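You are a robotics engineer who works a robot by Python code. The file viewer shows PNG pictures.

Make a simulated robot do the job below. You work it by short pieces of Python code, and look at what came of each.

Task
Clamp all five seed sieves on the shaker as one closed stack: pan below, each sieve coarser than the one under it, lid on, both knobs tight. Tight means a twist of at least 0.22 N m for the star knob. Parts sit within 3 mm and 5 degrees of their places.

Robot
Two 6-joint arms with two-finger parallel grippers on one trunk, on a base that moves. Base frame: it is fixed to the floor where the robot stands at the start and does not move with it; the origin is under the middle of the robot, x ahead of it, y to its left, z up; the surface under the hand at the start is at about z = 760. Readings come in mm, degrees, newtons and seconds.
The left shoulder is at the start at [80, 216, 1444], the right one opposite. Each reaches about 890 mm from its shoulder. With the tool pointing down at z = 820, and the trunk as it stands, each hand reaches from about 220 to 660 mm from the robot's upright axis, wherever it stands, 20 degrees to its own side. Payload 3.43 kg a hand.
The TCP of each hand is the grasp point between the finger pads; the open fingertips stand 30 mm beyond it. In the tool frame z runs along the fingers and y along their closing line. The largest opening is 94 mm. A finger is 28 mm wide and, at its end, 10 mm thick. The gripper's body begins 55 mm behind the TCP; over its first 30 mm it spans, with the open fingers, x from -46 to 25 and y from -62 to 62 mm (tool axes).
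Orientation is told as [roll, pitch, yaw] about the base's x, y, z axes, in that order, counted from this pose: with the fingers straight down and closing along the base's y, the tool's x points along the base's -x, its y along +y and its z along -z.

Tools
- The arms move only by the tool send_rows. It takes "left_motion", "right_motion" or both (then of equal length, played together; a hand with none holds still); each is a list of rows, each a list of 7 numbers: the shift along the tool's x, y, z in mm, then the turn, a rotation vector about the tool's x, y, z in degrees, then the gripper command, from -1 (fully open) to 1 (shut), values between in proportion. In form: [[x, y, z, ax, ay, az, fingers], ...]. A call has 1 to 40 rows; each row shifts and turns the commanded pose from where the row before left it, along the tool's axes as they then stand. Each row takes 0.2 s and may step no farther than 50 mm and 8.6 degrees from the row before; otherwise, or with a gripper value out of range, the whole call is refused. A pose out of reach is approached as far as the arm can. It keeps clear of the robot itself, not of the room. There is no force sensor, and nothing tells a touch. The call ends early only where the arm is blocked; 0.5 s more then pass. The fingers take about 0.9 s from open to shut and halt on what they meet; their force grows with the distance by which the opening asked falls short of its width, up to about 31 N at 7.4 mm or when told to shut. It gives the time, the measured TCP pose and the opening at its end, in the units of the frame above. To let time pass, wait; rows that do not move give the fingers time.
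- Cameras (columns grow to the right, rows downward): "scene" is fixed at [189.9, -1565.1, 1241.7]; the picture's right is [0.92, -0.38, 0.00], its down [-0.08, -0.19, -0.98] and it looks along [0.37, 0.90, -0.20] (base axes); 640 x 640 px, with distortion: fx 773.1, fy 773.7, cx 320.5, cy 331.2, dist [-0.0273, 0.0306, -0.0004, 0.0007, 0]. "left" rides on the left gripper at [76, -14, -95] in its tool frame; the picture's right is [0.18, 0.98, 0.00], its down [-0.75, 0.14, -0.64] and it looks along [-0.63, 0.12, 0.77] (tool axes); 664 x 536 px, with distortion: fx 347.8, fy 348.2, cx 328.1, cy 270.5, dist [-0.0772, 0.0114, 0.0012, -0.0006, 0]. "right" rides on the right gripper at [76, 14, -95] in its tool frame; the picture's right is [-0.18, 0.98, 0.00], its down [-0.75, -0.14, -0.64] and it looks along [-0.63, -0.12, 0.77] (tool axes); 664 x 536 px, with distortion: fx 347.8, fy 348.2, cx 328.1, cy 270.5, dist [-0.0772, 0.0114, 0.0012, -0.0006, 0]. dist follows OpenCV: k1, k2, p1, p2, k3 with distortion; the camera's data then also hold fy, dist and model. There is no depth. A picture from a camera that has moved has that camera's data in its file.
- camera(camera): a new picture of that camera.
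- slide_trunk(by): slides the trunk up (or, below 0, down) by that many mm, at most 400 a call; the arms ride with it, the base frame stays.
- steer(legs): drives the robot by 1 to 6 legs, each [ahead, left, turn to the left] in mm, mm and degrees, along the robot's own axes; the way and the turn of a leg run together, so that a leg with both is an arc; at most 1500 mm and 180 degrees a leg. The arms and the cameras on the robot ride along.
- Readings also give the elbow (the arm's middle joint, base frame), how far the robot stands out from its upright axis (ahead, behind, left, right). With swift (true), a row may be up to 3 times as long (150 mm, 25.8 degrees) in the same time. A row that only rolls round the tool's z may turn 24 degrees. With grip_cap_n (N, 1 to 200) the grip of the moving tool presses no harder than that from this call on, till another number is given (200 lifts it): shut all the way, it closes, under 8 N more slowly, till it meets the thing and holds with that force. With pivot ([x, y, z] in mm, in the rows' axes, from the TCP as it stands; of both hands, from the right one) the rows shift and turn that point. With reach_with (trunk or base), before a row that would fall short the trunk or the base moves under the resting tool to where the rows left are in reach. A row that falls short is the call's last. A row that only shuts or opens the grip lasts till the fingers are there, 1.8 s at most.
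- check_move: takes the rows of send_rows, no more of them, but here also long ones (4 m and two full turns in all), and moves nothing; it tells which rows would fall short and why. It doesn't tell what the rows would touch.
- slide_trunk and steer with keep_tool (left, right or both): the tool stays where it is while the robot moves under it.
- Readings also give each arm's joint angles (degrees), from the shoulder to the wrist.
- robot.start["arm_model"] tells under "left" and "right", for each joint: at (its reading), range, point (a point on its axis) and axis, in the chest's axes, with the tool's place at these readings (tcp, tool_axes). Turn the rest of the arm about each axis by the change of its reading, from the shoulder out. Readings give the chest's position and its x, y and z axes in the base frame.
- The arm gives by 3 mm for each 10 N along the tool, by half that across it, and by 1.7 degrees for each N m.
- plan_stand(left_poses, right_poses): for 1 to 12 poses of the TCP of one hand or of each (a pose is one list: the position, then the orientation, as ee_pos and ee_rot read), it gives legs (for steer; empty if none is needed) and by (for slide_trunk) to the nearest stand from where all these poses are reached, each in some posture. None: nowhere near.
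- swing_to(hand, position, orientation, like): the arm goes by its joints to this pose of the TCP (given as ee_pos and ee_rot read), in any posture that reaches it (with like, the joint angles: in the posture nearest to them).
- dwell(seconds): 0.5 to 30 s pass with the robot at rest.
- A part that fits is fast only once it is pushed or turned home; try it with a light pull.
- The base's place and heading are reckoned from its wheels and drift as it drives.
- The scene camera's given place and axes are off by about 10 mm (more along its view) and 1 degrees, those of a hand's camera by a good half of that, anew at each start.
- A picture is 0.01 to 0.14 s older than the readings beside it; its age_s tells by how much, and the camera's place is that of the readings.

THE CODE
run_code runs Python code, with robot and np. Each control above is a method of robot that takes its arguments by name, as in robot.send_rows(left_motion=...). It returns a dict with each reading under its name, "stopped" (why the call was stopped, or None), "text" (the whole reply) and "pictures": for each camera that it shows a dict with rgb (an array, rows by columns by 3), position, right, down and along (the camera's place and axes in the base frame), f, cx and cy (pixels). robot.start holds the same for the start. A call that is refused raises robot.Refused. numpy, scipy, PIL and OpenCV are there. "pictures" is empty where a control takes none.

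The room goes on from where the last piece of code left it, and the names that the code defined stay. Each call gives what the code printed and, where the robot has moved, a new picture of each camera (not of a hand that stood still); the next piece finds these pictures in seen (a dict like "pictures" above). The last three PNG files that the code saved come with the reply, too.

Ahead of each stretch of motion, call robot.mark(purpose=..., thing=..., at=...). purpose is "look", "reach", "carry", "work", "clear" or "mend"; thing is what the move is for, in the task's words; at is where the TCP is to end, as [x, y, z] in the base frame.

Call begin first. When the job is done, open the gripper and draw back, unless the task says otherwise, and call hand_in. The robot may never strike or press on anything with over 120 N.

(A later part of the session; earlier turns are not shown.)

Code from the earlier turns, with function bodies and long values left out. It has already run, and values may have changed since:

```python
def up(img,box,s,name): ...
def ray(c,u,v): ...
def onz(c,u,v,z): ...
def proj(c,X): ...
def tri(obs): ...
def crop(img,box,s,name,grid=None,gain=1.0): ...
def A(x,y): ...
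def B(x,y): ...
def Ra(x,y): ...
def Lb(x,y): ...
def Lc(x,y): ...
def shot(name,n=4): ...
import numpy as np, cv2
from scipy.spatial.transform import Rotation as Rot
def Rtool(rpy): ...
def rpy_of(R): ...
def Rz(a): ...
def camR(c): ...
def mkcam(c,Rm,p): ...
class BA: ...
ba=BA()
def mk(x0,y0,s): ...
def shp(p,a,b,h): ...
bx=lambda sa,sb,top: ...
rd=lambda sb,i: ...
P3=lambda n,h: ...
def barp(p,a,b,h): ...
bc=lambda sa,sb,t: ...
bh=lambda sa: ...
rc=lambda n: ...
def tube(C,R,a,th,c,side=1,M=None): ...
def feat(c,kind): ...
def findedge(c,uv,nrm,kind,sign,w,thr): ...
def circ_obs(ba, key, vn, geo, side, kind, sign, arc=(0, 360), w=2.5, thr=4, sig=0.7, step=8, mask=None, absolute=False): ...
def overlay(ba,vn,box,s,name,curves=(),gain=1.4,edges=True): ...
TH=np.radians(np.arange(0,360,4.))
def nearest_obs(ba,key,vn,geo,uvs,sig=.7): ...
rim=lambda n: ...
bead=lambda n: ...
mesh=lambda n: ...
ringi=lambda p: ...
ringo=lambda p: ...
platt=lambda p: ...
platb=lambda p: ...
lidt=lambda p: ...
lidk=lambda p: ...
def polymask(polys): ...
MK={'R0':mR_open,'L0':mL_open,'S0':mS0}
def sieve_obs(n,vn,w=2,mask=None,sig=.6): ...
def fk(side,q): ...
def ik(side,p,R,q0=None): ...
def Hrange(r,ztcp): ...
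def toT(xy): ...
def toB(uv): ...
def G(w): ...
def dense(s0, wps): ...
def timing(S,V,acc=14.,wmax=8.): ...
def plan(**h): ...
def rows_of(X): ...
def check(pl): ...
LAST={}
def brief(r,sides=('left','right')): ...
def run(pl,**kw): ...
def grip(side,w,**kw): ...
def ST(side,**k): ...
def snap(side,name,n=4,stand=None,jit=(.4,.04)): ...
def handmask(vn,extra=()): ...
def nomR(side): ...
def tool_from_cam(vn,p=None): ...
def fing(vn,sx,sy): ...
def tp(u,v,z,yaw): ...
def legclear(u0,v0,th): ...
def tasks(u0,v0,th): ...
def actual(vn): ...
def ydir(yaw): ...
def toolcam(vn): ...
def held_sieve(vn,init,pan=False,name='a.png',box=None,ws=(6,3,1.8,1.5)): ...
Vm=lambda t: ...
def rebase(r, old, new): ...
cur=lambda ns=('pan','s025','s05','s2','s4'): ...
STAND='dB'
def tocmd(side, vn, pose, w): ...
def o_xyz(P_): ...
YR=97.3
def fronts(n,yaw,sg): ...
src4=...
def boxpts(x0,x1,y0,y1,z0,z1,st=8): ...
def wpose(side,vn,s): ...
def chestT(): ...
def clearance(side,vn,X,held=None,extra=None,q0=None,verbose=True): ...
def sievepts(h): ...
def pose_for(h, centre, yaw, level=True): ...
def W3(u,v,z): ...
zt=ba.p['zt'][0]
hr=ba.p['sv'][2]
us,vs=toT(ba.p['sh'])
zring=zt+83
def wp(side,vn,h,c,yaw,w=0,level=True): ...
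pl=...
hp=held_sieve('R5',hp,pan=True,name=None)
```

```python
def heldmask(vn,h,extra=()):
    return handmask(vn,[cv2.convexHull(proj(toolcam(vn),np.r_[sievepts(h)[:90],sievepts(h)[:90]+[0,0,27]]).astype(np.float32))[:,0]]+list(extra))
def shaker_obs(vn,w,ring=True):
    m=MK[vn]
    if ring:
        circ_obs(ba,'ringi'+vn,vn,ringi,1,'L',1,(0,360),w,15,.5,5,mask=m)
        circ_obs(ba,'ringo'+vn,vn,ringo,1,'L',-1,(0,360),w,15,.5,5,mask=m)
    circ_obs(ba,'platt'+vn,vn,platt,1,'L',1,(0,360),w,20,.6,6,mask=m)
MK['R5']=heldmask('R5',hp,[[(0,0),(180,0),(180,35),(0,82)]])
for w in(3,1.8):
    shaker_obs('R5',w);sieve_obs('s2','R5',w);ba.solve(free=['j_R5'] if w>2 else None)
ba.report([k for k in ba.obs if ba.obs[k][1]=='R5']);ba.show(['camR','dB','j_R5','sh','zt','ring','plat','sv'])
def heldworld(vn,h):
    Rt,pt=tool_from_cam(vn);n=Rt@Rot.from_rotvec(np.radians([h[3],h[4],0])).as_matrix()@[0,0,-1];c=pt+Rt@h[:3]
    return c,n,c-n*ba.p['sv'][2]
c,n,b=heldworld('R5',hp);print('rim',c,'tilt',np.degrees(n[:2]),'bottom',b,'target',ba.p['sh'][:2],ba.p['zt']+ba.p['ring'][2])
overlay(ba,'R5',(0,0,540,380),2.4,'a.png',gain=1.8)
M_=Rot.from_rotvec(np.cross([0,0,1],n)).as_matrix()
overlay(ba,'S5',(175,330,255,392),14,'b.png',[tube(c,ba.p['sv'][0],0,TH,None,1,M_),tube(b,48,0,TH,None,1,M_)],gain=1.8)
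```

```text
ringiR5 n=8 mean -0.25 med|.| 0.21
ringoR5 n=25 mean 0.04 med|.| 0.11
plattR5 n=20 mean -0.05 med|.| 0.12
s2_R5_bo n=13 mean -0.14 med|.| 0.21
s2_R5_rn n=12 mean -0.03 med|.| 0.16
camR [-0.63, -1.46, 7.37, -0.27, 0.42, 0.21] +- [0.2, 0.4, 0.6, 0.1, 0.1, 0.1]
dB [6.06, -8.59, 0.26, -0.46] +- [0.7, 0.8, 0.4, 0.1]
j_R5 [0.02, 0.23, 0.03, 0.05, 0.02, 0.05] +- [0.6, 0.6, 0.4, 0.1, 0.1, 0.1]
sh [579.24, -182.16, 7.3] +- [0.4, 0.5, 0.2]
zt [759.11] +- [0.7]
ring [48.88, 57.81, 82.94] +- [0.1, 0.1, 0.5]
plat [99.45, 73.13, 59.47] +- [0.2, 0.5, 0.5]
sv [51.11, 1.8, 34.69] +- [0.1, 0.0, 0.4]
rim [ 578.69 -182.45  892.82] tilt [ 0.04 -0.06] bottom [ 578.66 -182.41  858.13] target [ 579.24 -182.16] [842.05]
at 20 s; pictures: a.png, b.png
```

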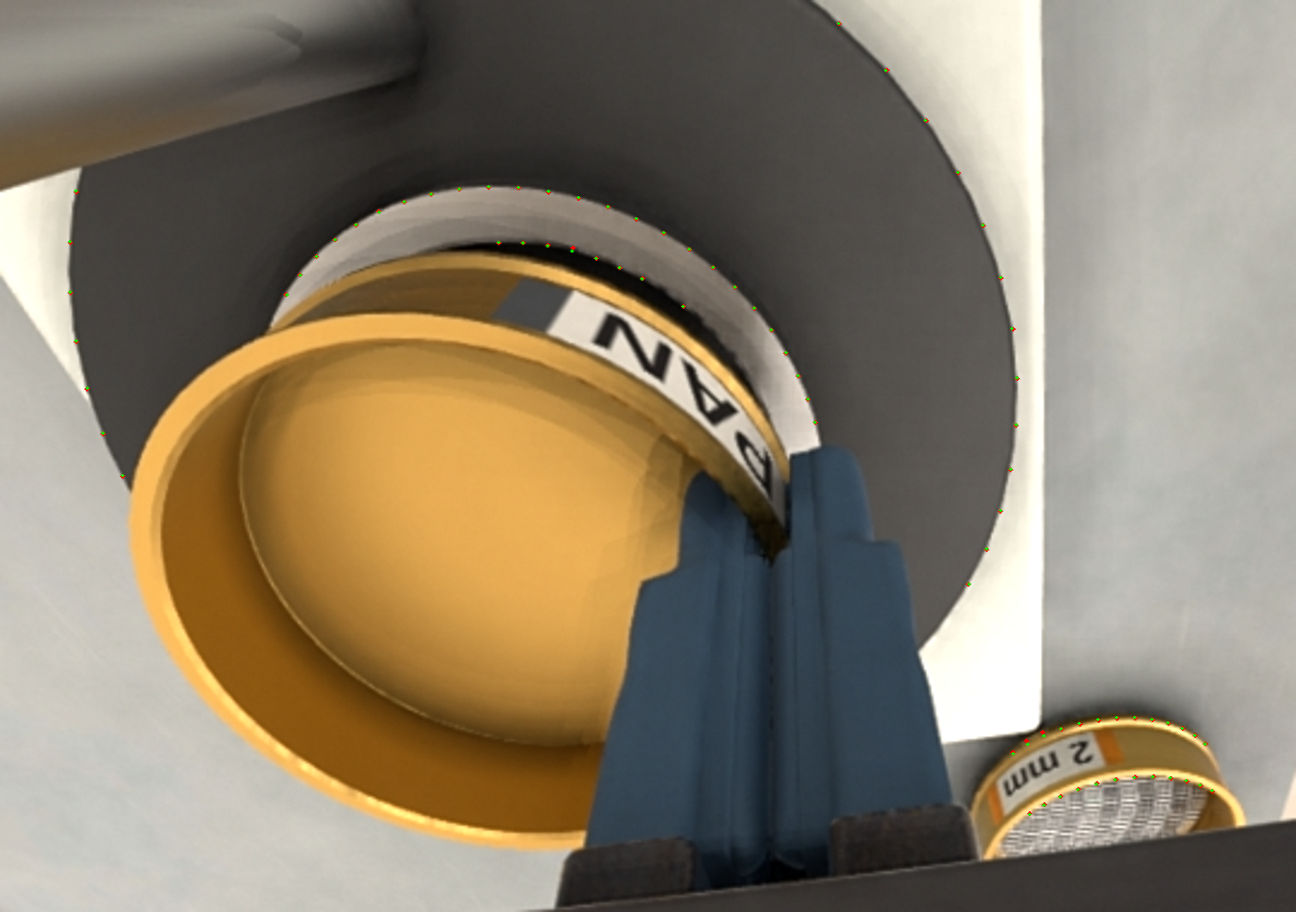

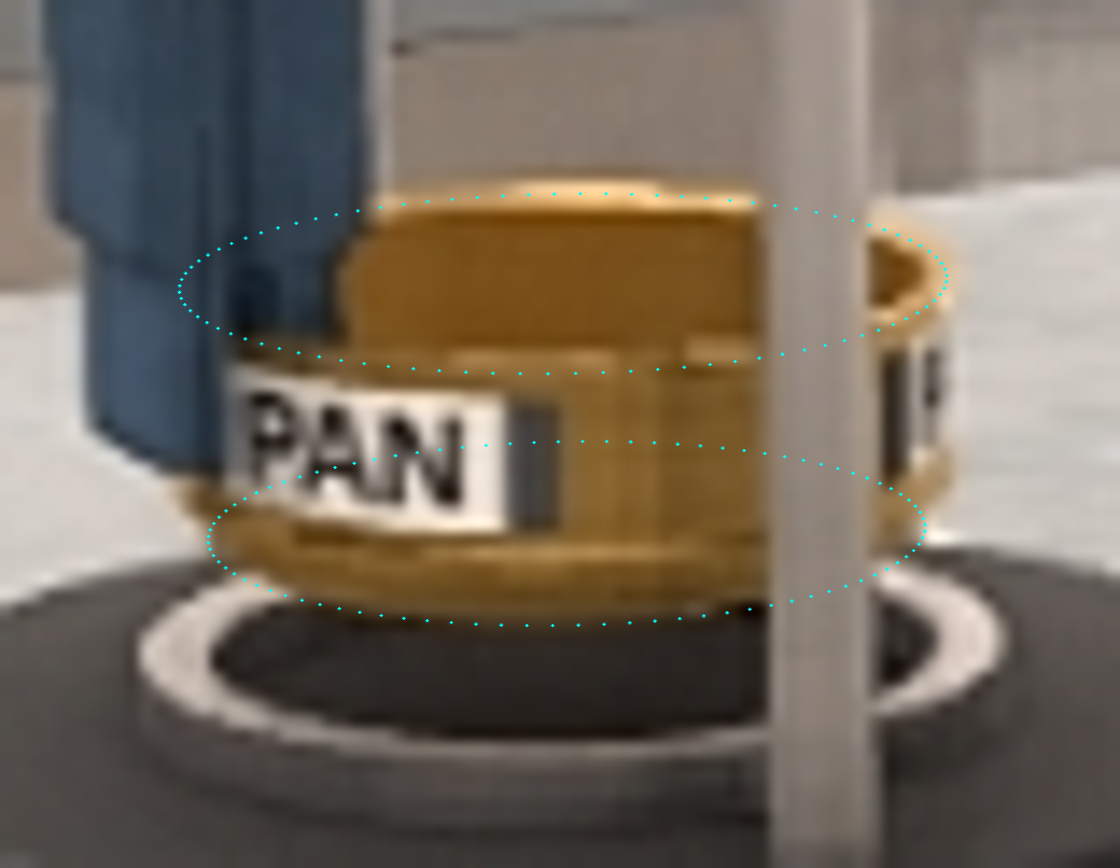

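```python
def lower(side,vn,h,txy,zbottom,v=10):
    c,n,b=heldworld(vn,h);d=Rz(-ba.p[STAND][3])@np.r_[txy[0]-b[0],txy[1]-b[1],zbottom-b[2]]
    a=ST(side,dx=d[0],dy=d[1],dz=min(0,d[2]+15));e=ST(side,dx=d[0],dy=d[1],dz=d[2]);print('delta',d)
    return plan(**{side:[(a,3,v+4),(e,0,v-3)]})
pl=lower('right','R5',hp,ba.p['sh'][:2],835.0);print(pl['right'][:,:3].round(1).tolist())
robot.mark(purpose='carry',thing='pan',at=[float(x) for x in pl['right'][-1,:3]])
r=run(pl)
R6=snap('right','R6',stand='dB',jit=(.9,.08));S6=snap('scene','S6')
h6=held_sieve('R6',hp,pan=True,name=None)
MK['R6']=heldmask('R6',h6,[[(0,0),(165,0),(165,50),(0,100)]])
for w in(3,1.8):
    shaker_obs('R6',w);ba.obs.pop('ringiR6',None);sieve_obs('s2','R6',w);ba.solve(free=['j_R6'])
c,n,b=heldworld('R6',h6);print('rim',c,'tilt',np.degrees(n[:2]),'bottom',b,'target',ba.p['sh'][:2],ba.p['j_R6'])
overlay(ba,'R6',(0,0,540,380),2.4,'a.png',gain=1.8)
M_=Rot.from_rotvec(np.cross([0,0,1],n)).as_matrix()
overlay(ba,'S6',(175,330,255,392),14,'b.png',[tube(c,ba.p['sv'][0],0,TH,None,1,M_)],gain=1.8)
```

```text
delta [  0.58   0.26 -23.13]
[[522.4, -185.4, 905.2], [522.8, -185.2, 900.1], [523.0, -185.1, 892.3], [523.0, -185.1, 886.3], [523.0, -185.1, 882.1]]
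t 21.0 stopped None chest [100.1, -518.6, 1491.6] base [103.0, -520.4, 35.1]
  right [ 522.4 -181.4  883.3   -0.2    0.3   98. ] w 4.9 read-cmd [-0.57  3.73  1.24  0.   -0.12  0.16] q [-29  32   0  43   0 -75 -34]
R6 cam in tool [ 75.2   14.21 -95.46] [-0.63, -0.1179, 0.7676]
R6 held rim centre (tool), tilt x,y [ -1.92 -50.71  14.57   0.22  -0.44] +- [0.06 0.12 0.17 0.16 0.12] [('ro', 28, 0.3), ('ri', 22, 0.6), ('bo', 17, 0.51), ('rn', 15, 0.11)]
rim [ 579.98 -181.91  869.06] tilt [-0.33 -0.12] bottom [ 580.18 -181.84  834.37] target [ 579.24 -182.16] [ 1.48 -1.62 -0.68 -0.03  0.04 -0.02]
at 21 s; pictures: scene, right, a.png, b.png
```

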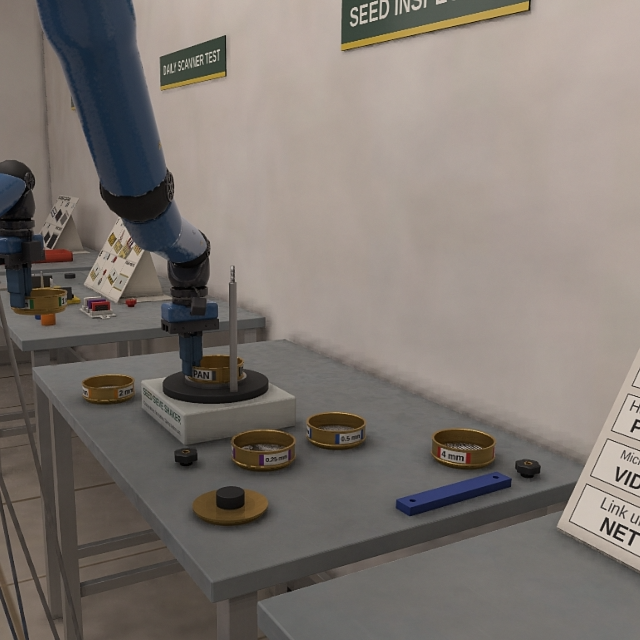

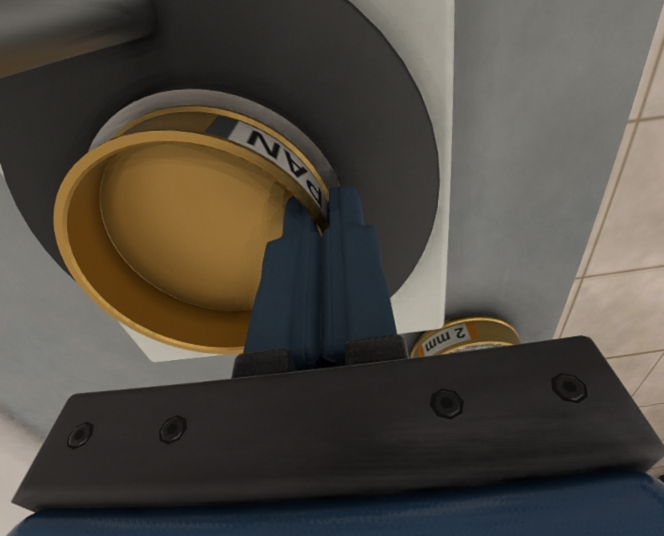

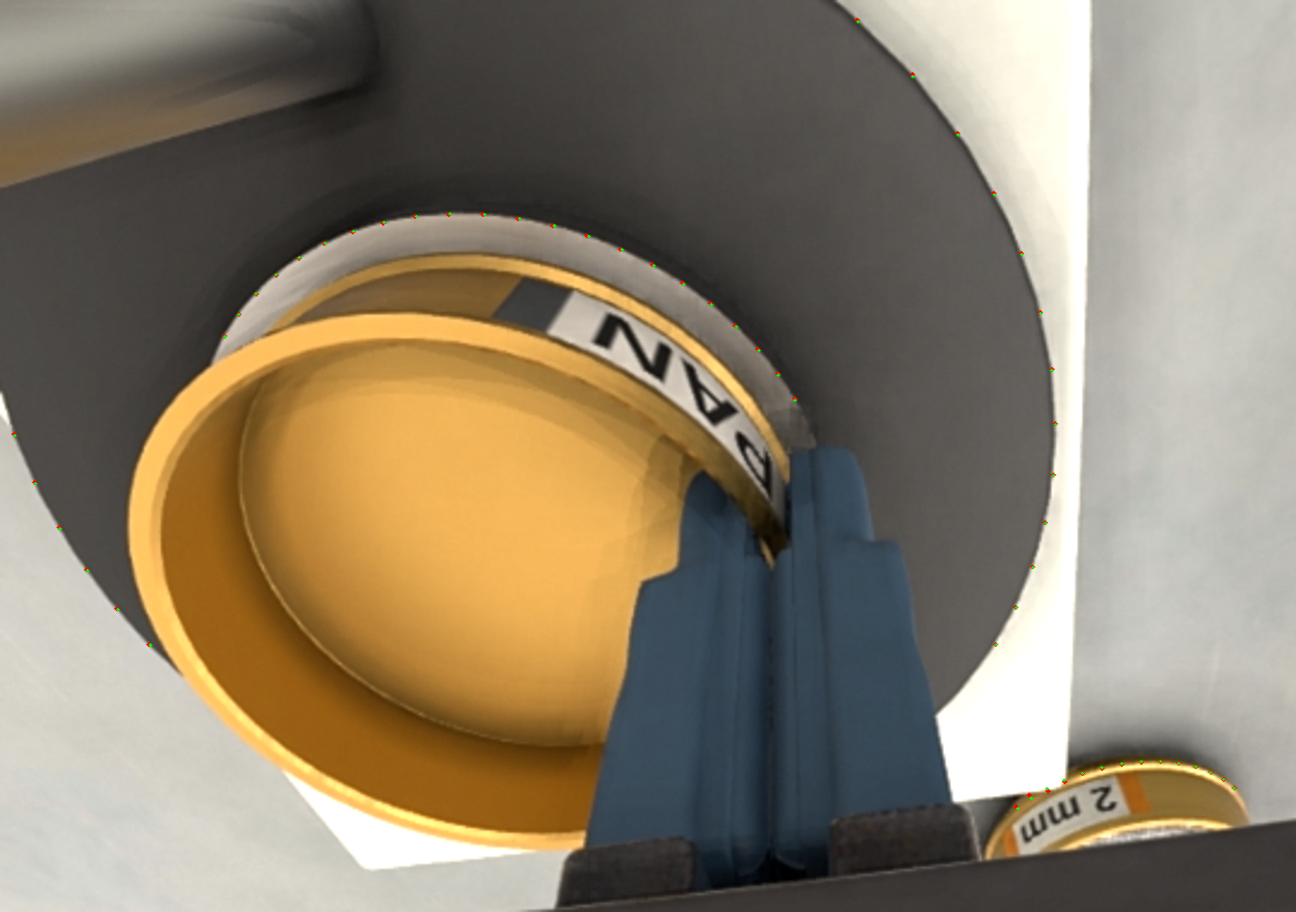

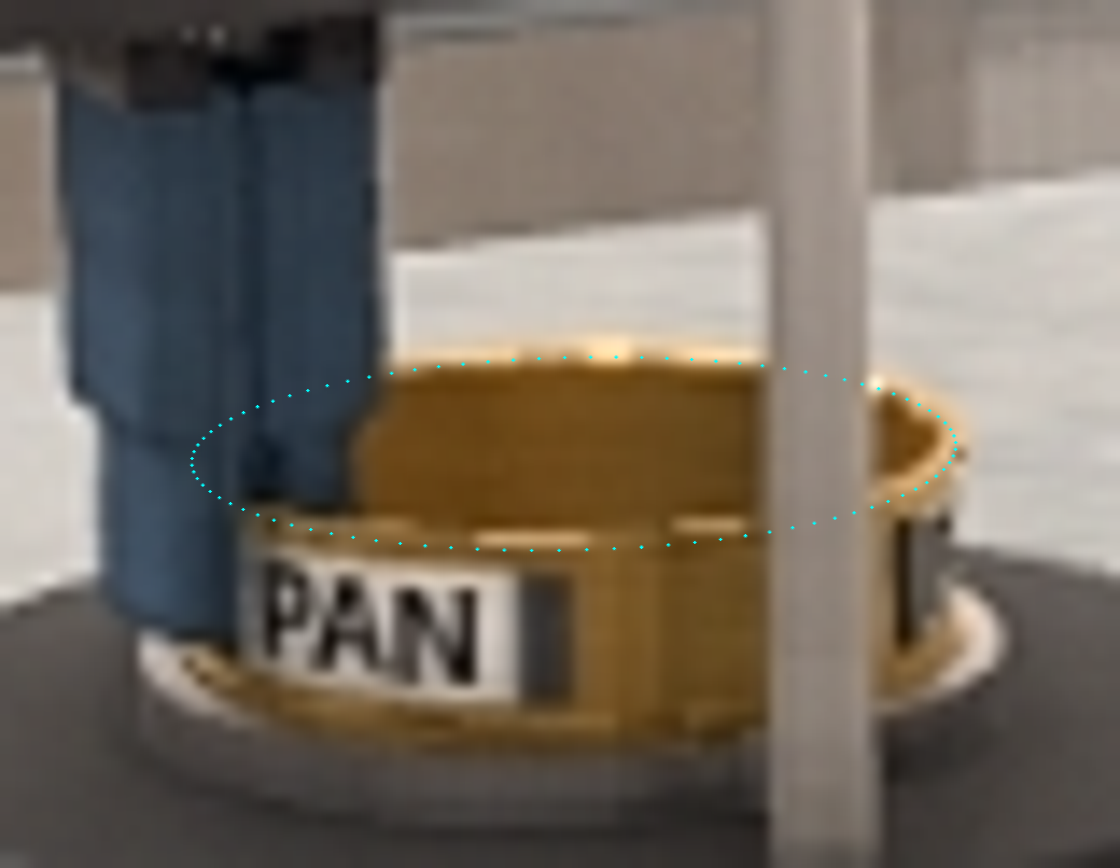

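```python
robot.mark(purpose='clear',thing='pan',at=[float(x) for x in ST('right',dz=40)[:3]])
r=grip('right',28)
R7=snap('right','R7',stand='dB',jit=(.9,.08))
h7=held_sieve('R7',h6,pan=True,name=None)
MK['R7']=heldmask('R7',h7,[[(0,0),(165,0),(165,50),(0,100)]])
for w in(3,1.8):
    shaker_obs('R7',w);ba.obs.pop('ringiR7',None);sieve_obs('s2','R7',w);ba.solve(free=['j_R7'])
c,n,b=heldworld('R7',h7);print('rim',c,'tilt',np.degrees(n[:2]),'bottom',b,'target',ba.p['sh'][:2],ba.p['j_R7'])
TOP=c.copy()
def tcpT(side,vn,u,v,z,yaw,w): return tocmd(side,vn,np.r_[W3(u,v,z),0,0,yaw],w)
def pickpose(side,vn,n,yaw,dz=0):
    sg=1 if side=='right' else -1
    return tocmd(side,vn,np.r_[ba.p[n][:2]+sg*50.5*ydir(yaw),ba.p['zt'][0]+46.5+dz,0,0,yaw],28)
tg=pickpose('right','R7','s025',YR)
pl=plan(right=[(ST('right',dz=45),18,25),(tcpT('right','R7',440,-270,925,YR,28),50,40),(tcpT('right','R7',440,-400,905,YR,28),60,45),(pickpose('right','R7','s025',YR,65),30,35),(tg,0,18)])
check(pl);clearance('right','R7',pl['right']);print(pl['right'].round(0)[:,:3].tolist())
```

```text
t 22.0 stopped None chest [100.1, -518.6, 1491.5] base [103.0, -520.3, 35.1]
  right [ 523.2 -181.8  882.6    0.     0.5   98. ] w 27.7 read-cmd [0.23 3.33 0.54 0.2  0.08 0.16] q [-29  33   0  42   0 -75 -34]
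R7 cam in tool [ 76.92  12.61 -94.83] [-0.6321, -0.1192, 0.7657]
R7 held rim centre (tool), tilt x,y [ -2.2  -50.32  12.64   0.13  -0.79] +- [0.06 0.07 0.1  0.12 0.14] [('ro', 29, 0.39), ('ri', 17, 0.3), ('bo', 19, 0.71), ('rn', 23, 0.43)]
rim [ 579.53 -182.34  869.39] tilt [-0.02 -0.43] bottom [ 579.54 -182.09  834.7 ] target [ 579.24 -182.16] [-1.12 -0.73 -1.06 -0.    0.09  0.01]
rows {'right': 14} every row is in reach
rod clearance {'body': 32, 'cam': 36, 'fing': 62, 'fore': 37} q min [-32.  -2.   0.  43.  -0. -93. -55.   0.] max [ -8.  32.   0.  91.  -0. -75. -31.   0.]
[[523.0, -185.0, 882.0], [523.0, -185.0, 889.0], [523.0, -185.0, 908.0], [507.0, -191.0, 926.0], [476.0, -214.0, 924.0], [471.0, -255.0, 917.0], [477.0, -297.0, 911.0], [487.0, -334.0, 902.0], [502.0, -366.0, 892.0], [518.0, -394.0, 882.0], [532.0, -415.0, 867.0], [536.0, -422.0, 846.0], [536.0, -422.0, 829.0], [536.0, -422.0, 812.0], [536.0, -422.0, 806.0]]
at 22 s; pictures: scene, right
```

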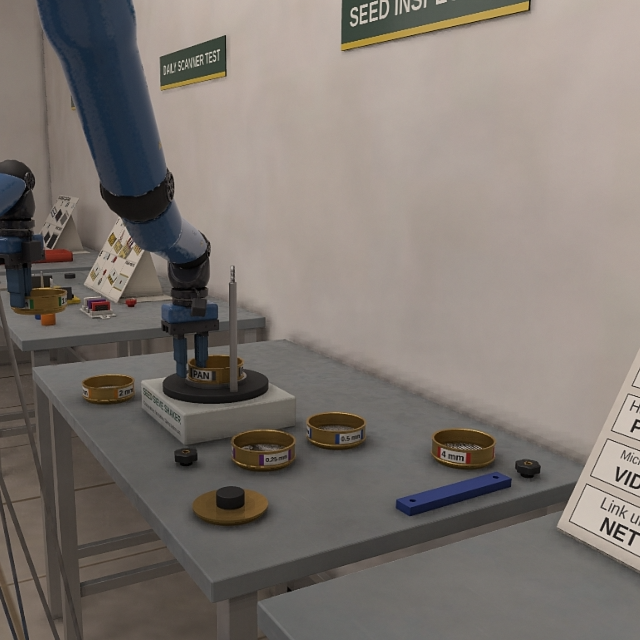

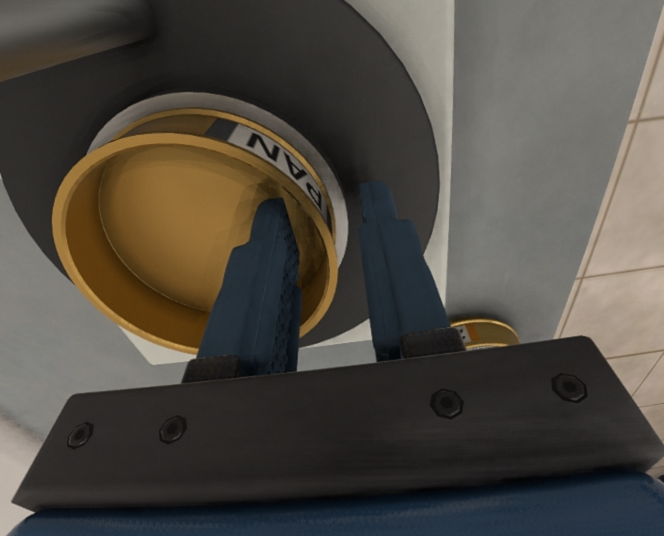

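```python
robot.mark(purpose='reach',thing='0.25 mm seed sieve',at=[float(x) for x in tg[:3]])
r=run(pl)
R8=snap('right','R8',stand='dB',jit=(.9,.08))
h=held_sieve('R8',[0,-50.5,12,0,0],ws=(10,6,3,1.8,1.5))
```

```text
t 25.1 stopped None chest [100.1, -518.6, 1491.5] base [103.0, -520.4, 35.1]
  right [ 535.8 -419.8  806.3    0.1    0.    97.7] w 27.7 read-cmd [-0.63  2.38  0.74  0.36 -0.05  0.05] q [ -8   0   0  74   0 -75 -54]
R8 cam in tool [ 75.34  13.17 -93.48] [-0.6294, -0.1191, 0.7679]
R8 held rim centre (tool), tilt x,y [ -0.03 -51.27  12.01   0.31   0.15] +- [0.05 0.05 0.09 0.1  0.1 ] [('ro', 29, 0.29), ('ri', 18, 0.54), ('bo', 20, 0.2), ('rn', 24, 0.35)]
at 25 s; pictures: scene, right, a.png
```

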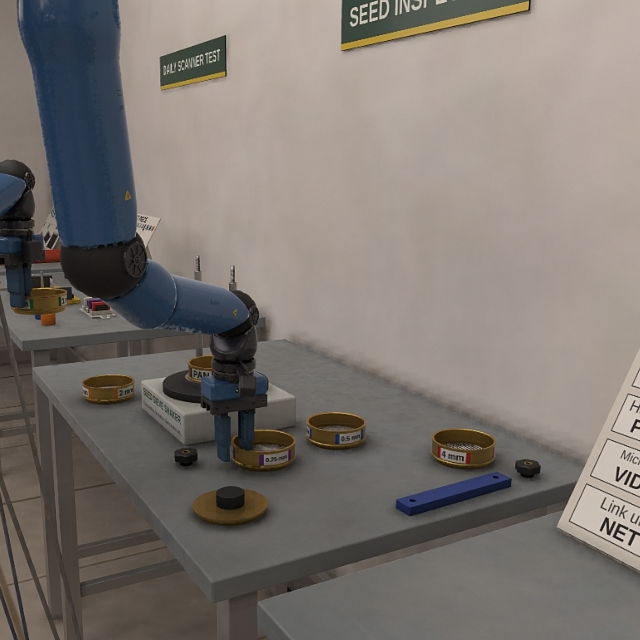

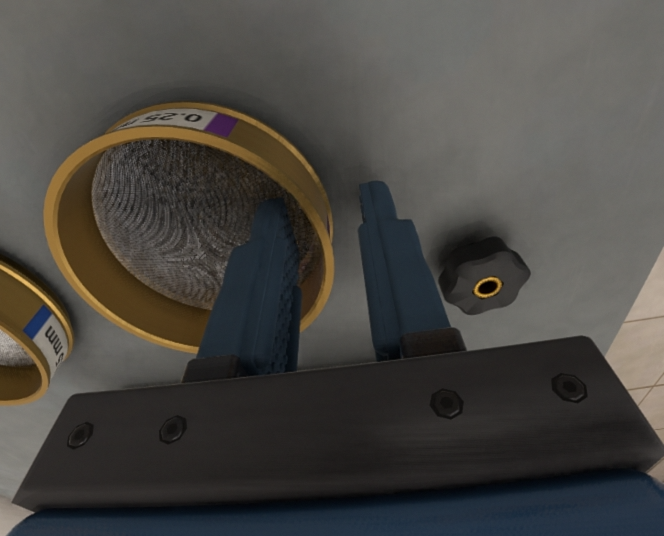

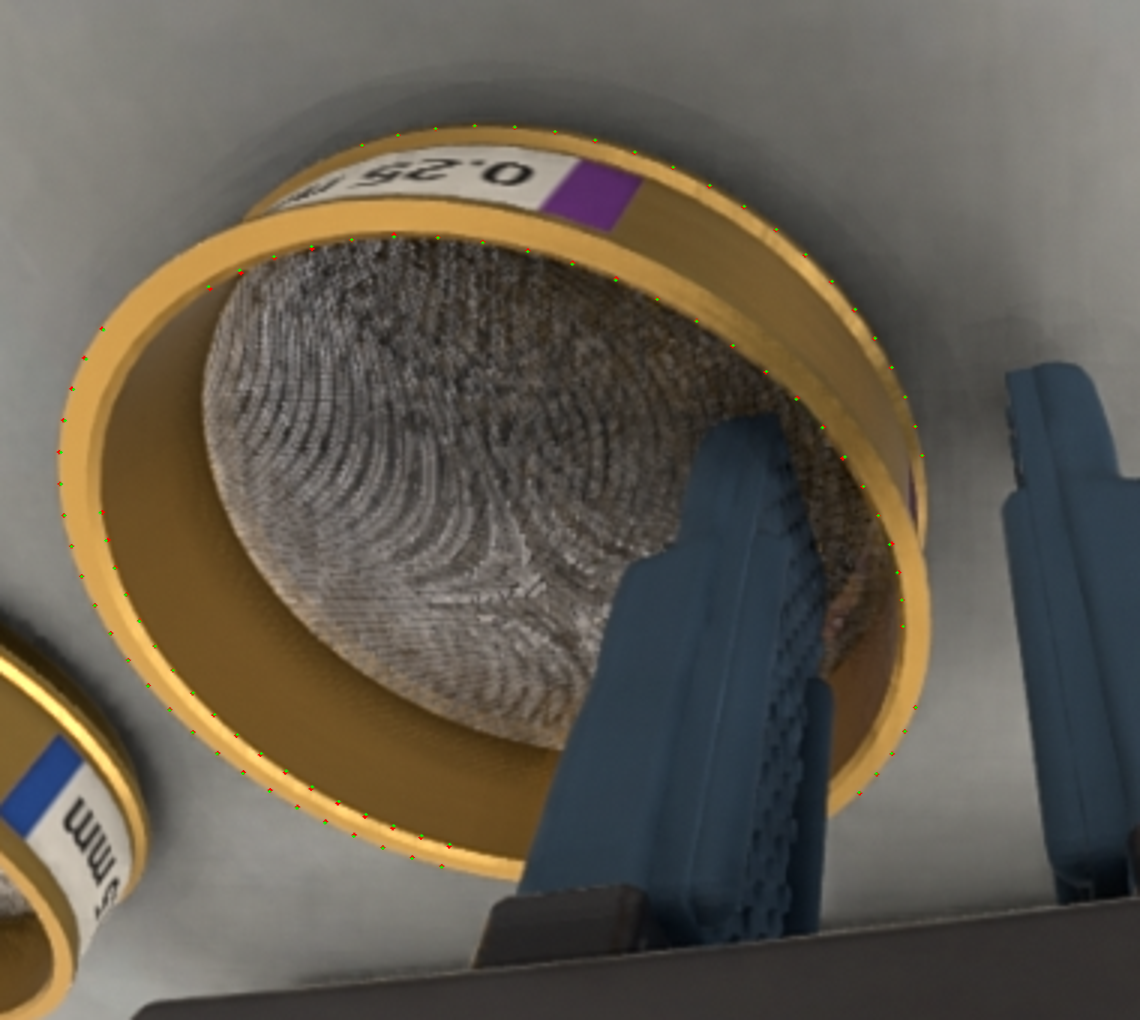

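```python
MK['R8']=handmask('R8')
ba.pt('k1R8','R8',P3('k1','kh'),(487.5,287.5),1.0)
for w in (3,1.8):
    for n in('s025','s05'): sieve_obs(n,'R8',w)
    ba.solve(free=['j_R8'])
crop(R8['rgb'],(425,225,545,330),8,'b.png',10,2)
r=grip('right',0)
R9=snap('right','R9',stand='dB',jit=(.9,.08))
def held_multi(vn,h0,**k):
    best=None
    import io,contextlib
    for dx in(0,-3,3):
        with contextlib.redirect_stdout(io.StringIO()) as f:
            h=held_sieve(vn,np.array(h0)*[0,1,1,0,0]+[dx,0,0,0,0],name=None,ws=(7,4,2.5,1.8,1.5),**k)
        s=f.getvalue();n=sum(eval(s[s.rindex('[('):])[i][1] for i in range(4)) if s.count("('")==4 else 0
        if best is None or n>best[0]: best=(n,h,s)
    print(best[2].strip());return best[1]
hs=held_multi('R9',h)
MK['R9']=heldmask('R9',hs);sieve_obs('s05','R9',3);ba.pt('k1R9','R9',P3('k1','kh'),(487.5,287.5),3.0);ba.solve(free=['j_R9'])
print(actual('R8'),actual('R9'))
def carry_plan(side,vn,h,top,yaw,first):
    hr=ba.p['sv'][2];zc=top[2]+1.8+hr;ut,vt=toT(top)
    return plan(**{side:first+[(wp(side,vn,h,W3(450,vt+(-2 if side=='right' else 2),zc+20),yaw),45,35),(wp(side,vn,h,np.r_[top[:2],zc+13],yaw),0,25)]})
zc=TOP[2]+1.8+hr
pl=carry_plan('right','R8',hs,TOP,YR,[(ST('right',dz=55),30,30),(wp('right','R8',hs,W3(425,-385,zc+18),YR),80,45)])
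check(pl);clearance('right','R8',pl['right'],sievepts(hs));print(pl['right'].round(0)[:,:3].tolist())
```

```text
t 26.1 stopped None chest [100.2, -518.7, 1491.5] base [103.0, -520.4, 35.1]
  right [ 535.1 -420.4  806.8    0.1   -0.1   97.7] w 5.1 read-cmd [-1.33  1.78  1.24  0.36 -0.15  0.05] q [ -8   0   0  75   0 -75 -54]
R9 cam in tool [ 74.46  13.18 -94.21] [-0.6286, -0.1207, 0.7683]
R9 held rim centre (tool), tilt x,y [ -0.81 -50.24  13.09   0.18   0.12] +- [0.05 0.11 0.15 0.14 0.1 ] [('ro', 28, 0.29), ('ri', 22, 0.54), ('bo', 17, 0.1), ('rn', 15, 0.39)]
[ 540.72 -428.16  805.69    0.03    0.05   97.21] [ 540.54 -428.01  806.95    0.      0.05   97.13]
rows {'right': 15} every row is in reach
rod clearance {'body': 31, 'cam': 36, 'held': 23, 'fing': 67, 'fore': 60} q min [-37.  -4.   0.  58.  -0. -98. -55.   0.] max [ -8.  29.   0.  99.  -0. -75. -26.   0.]
[[536.0, -422.0, 806.0], [536.0, -422.0, 812.0], [536.0, -422.0, 831.0], [528.0, -416.0, 861.0], [501.0, -395.0, 883.0], [470.0, -371.0, 903.0], [443.0, -345.0, 920.0], [426.0, -313.0, 932.0], [419.0, -278.0, 937.0], [421.0, -244.0, 938.0], [430.0, -214.0, 938.0], [451.0, -197.0, 937.0], [475.0, -191.0, 935.0], [498.0, -188.0, 934.0], [517.0, -185.0, 932.0], [524.0, -184.0, 932.0]]
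at 26 s; pictures: scene, right, b.png
```

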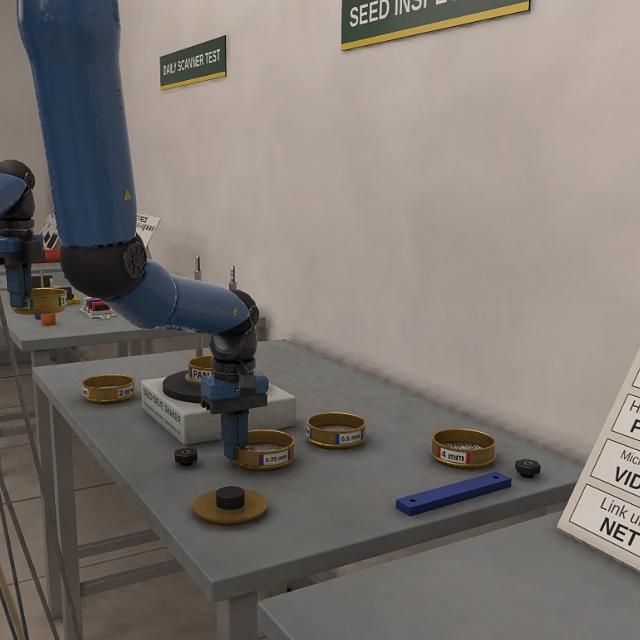

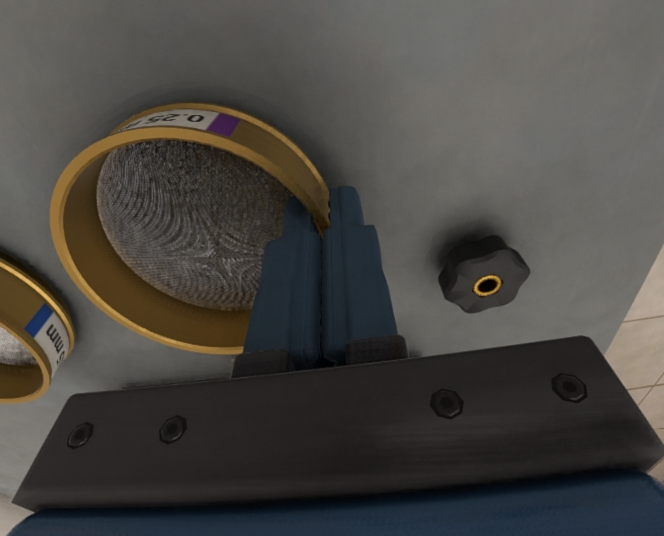

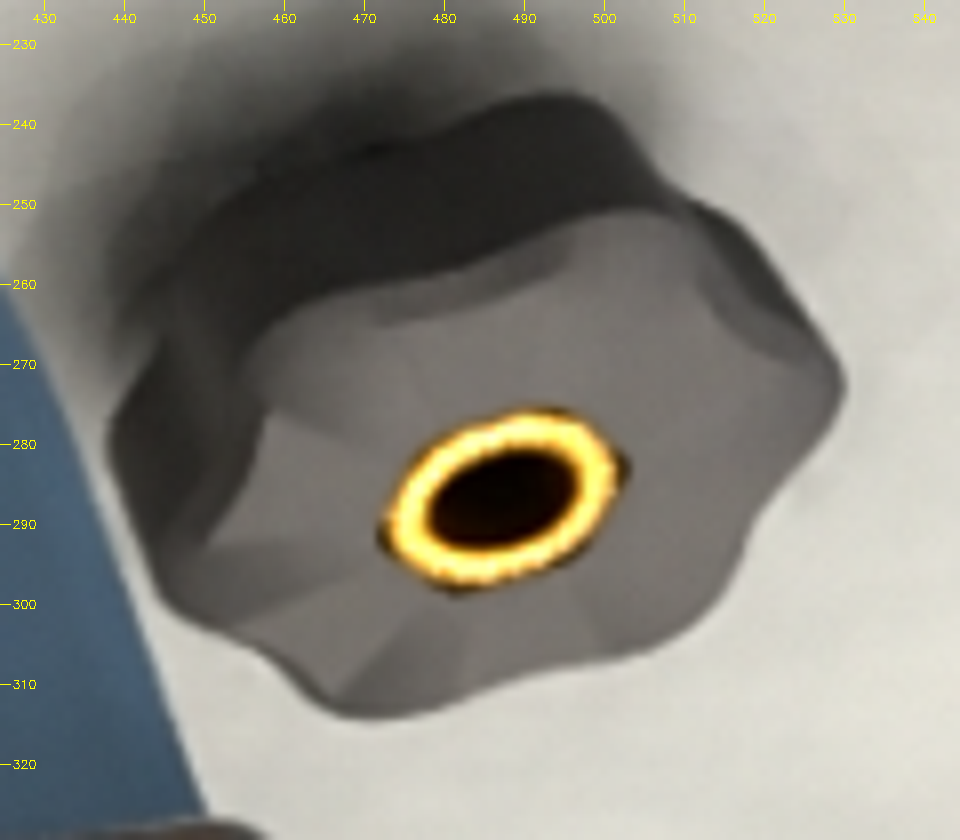

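```python
robot.mark(purpose='carry',thing='0.25 mm seed sieve',at=[float(x) for x in pl['right'][-1,:3]-[0,0,21]])
r=run(pl)
def rodmask(vn):
    c=ba.cam(vn);out=[]
    for s_ in(-1,1):
        X=np.array([shp(ba.p,7*np.cos(t),s_*ba.p['rod'][0]+7*np.sin(t),z) for t in np.arange(0,6.28,.5) for z in np.arange(70,306,5.)])
        D=(X-c['position'])@camR(c);X=X[(D[:,2]>10)&(np.hypot(D[:,0],D[:,1])<1.7*D[:,2])]
        if len(X)>3: out.append(cv2.convexHull(proj(c,X).astype(np.float32))[:,0])
    return out
def stackmask(vn,ztop):
    if ztop is None: return []
    c=ba.cam(vn);X=np.concatenate([tube(np.r_[ba.p['sh'][:2],z],52.5,0,TH,None) for z in(ba.p['zt'][0]+85,ztop)])
    return [cv2.convexHull(proj(c,X).astype(np.float32))[:,0]]
def locate(side,vn,h0,top,fit=True,pic='a.png',held=True):
    snap(side,vn,stand=STAND,jit=(.9,.08))
    h=held_sieve(vn,h0,name=None,ws=(4,2.5,1.8,1.5)) if fit else h0
    MK[vn]=heldmask(vn,h,rodmask(vn)+stackmask(vn,top[2]))
    for w in(5,2.5,1.8):
        shaker_obs(vn,w);ba.obs.pop('ringi'+vn,None)
        if w>2: ba.obs.pop('ringo'+vn,None)
        if S2ON: sieve_obs('s2',vn,w)
        ba.solve(free=['j_'+vn])
    ba.report([k for k in ba.obs if ba.obs[k][1]==vn])
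    c,n,b=heldworld(vn,h);print('rim',c,'tilt',np.degrees(n[:2]),'bottom',b,'top',top,'jit',ba.p['j_'+vn],'sd',ba.sd['j_'+vn])
    if pic: overlay(ba,vn,(0,0,664,380),2,pic,[lambda cc:tube(top,ba.p['sv'][0],ba.p['sv'][1],TH,cc,1)],gain=1.8)
    return h
S2ON=True
hs=locate('right','R10',hs,TOP)
```

```text
t 29.7 stopped None chest [100.1, -518.7, 1491.5] base [103.0, -520.4, 35.1]
  right [ 522.7 -181.5  932.3    0.3   -0.2   97.8] w 5.1 read-cmd [-0.95  2.16  0.29  0.4  -0.07  0.06] q [-28  29   0  58   0 -87 -34]
R10 cam in tool [ 74.72  14.02 -96.79] [-0.6313, -0.1206, 0.7661]
R10 held rim centre (tool), tilt x,y [ -0.87 -50.7   13.75   0.22  -0.23] +- [0.06 0.13 0.17 0.16 0.11] [('ro', 28, 0.29), ('ri', 22, 0.63), ('bo', 13, 0.24), ('rn', 11, 0.14)]
ringoR10 n=27 mean -0.01 med|.| 0.08
plattR10 n=17 mean -0.04 med|.| 0.16
s2_R10_ro n=5 mean 0.07 med|.| 0.07
s2_R10_ri n=4 mean -0.34 med|.| 0.34
s2_R10_bo n=13 mean -0.14 med|.| 0.15
s2_R10_rn n=13 mean -0.05 med|.| 0.08
rim [ 579.89 -183.17  919.38] tilt [ 0.01 -0.47] bottom [ 579.88 -182.88  884.69] top [ 579.53 -182.34  869.39] jit [ 0.51 -2.38 -1.46 -0.01  0.03 -0.05] sd [0.21 0.19 0.2  0.06 0.06 0.04]
at 30 s; pictures: scene, right, a.png
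```

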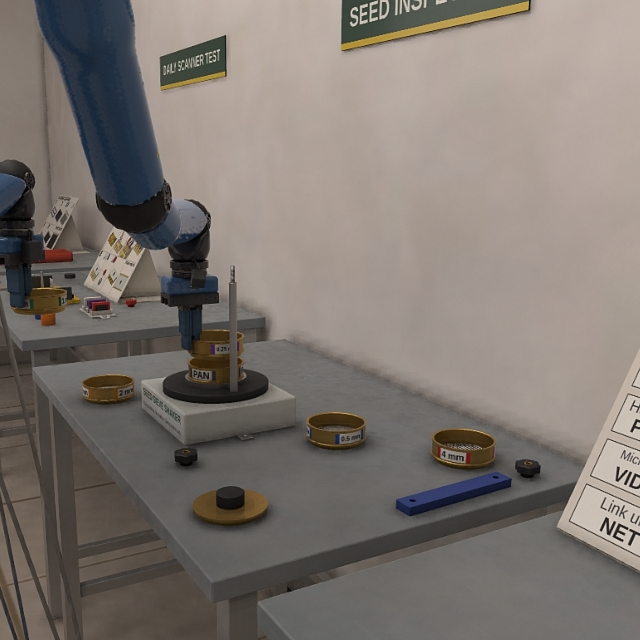

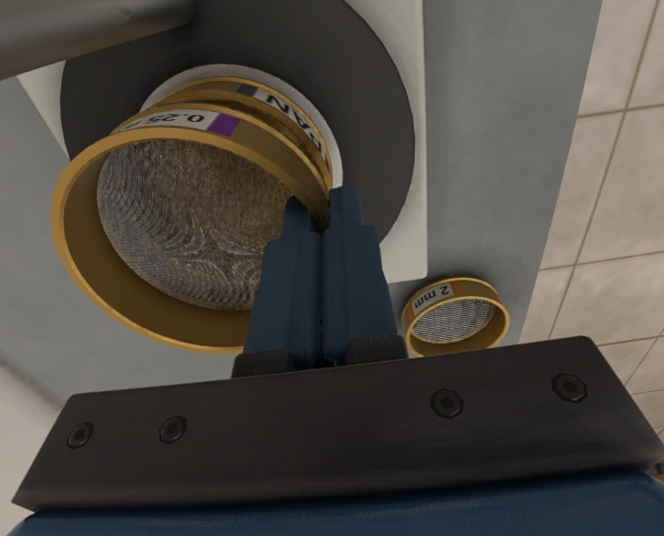

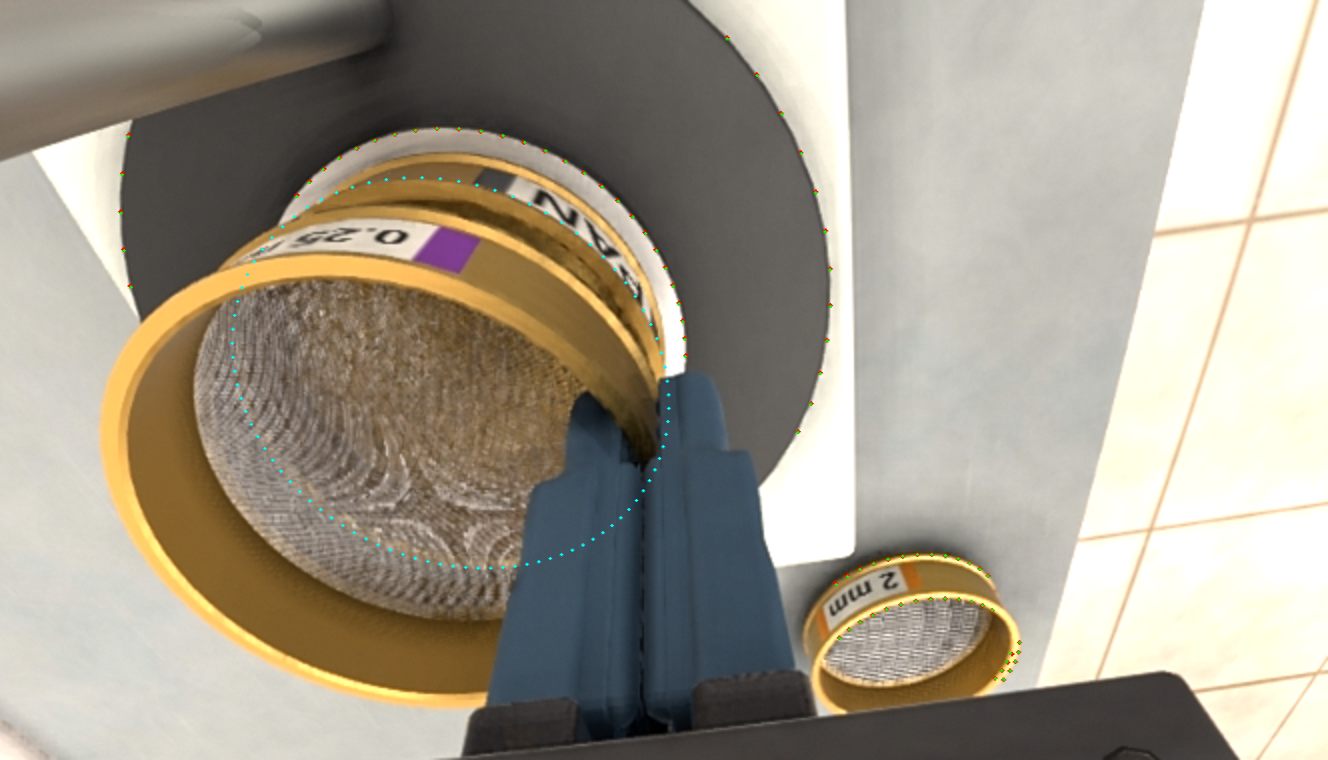

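```python
hs=np.array([-0.84,-50.4,13.3,0.2,0.0])
pl=lower('right','R10',hs,TOP[:2],863.8)
r=run(pl)
h_=locate('right','R11',hs,TOP)
S=snap('scene','S11');crop(S['rgb'],(165,310,265,400),11,'b.png',gain=1.8)
```

```text
delta [ -0.08   0.75 -21.34]
t 30.8 stopped None chest [100.3, -518.5, 1491.5] base [103.0, -520.4, 35.1]
  right [ 523.3 -180.1  912.     0.3   -0.1   97.8] w 5.1 read-cmd [-0.28  2.82  1.33  0.4   0.03  0.06] q [-28  30   0  52   0 -82 -34]
R11 cam in tool [ 76.16  12.88 -95.97] [-0.6309, -0.1203, 0.7665]
R11 held rim centre (tool), tilt x,y [ -0.87 -50.66  13.65   0.11  -0.22] +- [0.06 0.12 0.16 0.15 0.11] [('ro', 28, 0.31), ('ri', 22, 0.54), ('bo', 12, 0.31), ('rn', 12, 0.22)]
ringoR11 n=26 mean 0.00 med|.| 0.10
plattR11 n=18 mean -0.06 med|.| 0.21
s2_R11_bo n=14 mean -0.10 med|.| 0.26
s2_R11_rn n=13 mean -0.06 med|.| 0.15
rim [ 580.84 -181.34  898.7 ] tilt [ 0.22 -0.39] bottom [ 580.71 -181.1   864.01] top [ 579.53 -182.34  869.39] jit [-0.25 -0.7  -1.05  0.05  0.05  0.02] sd [0.2  0.18 0.17 0.06 0.06 0.05]
at 31 s; pictures: scene, right, a.png, b.png
```

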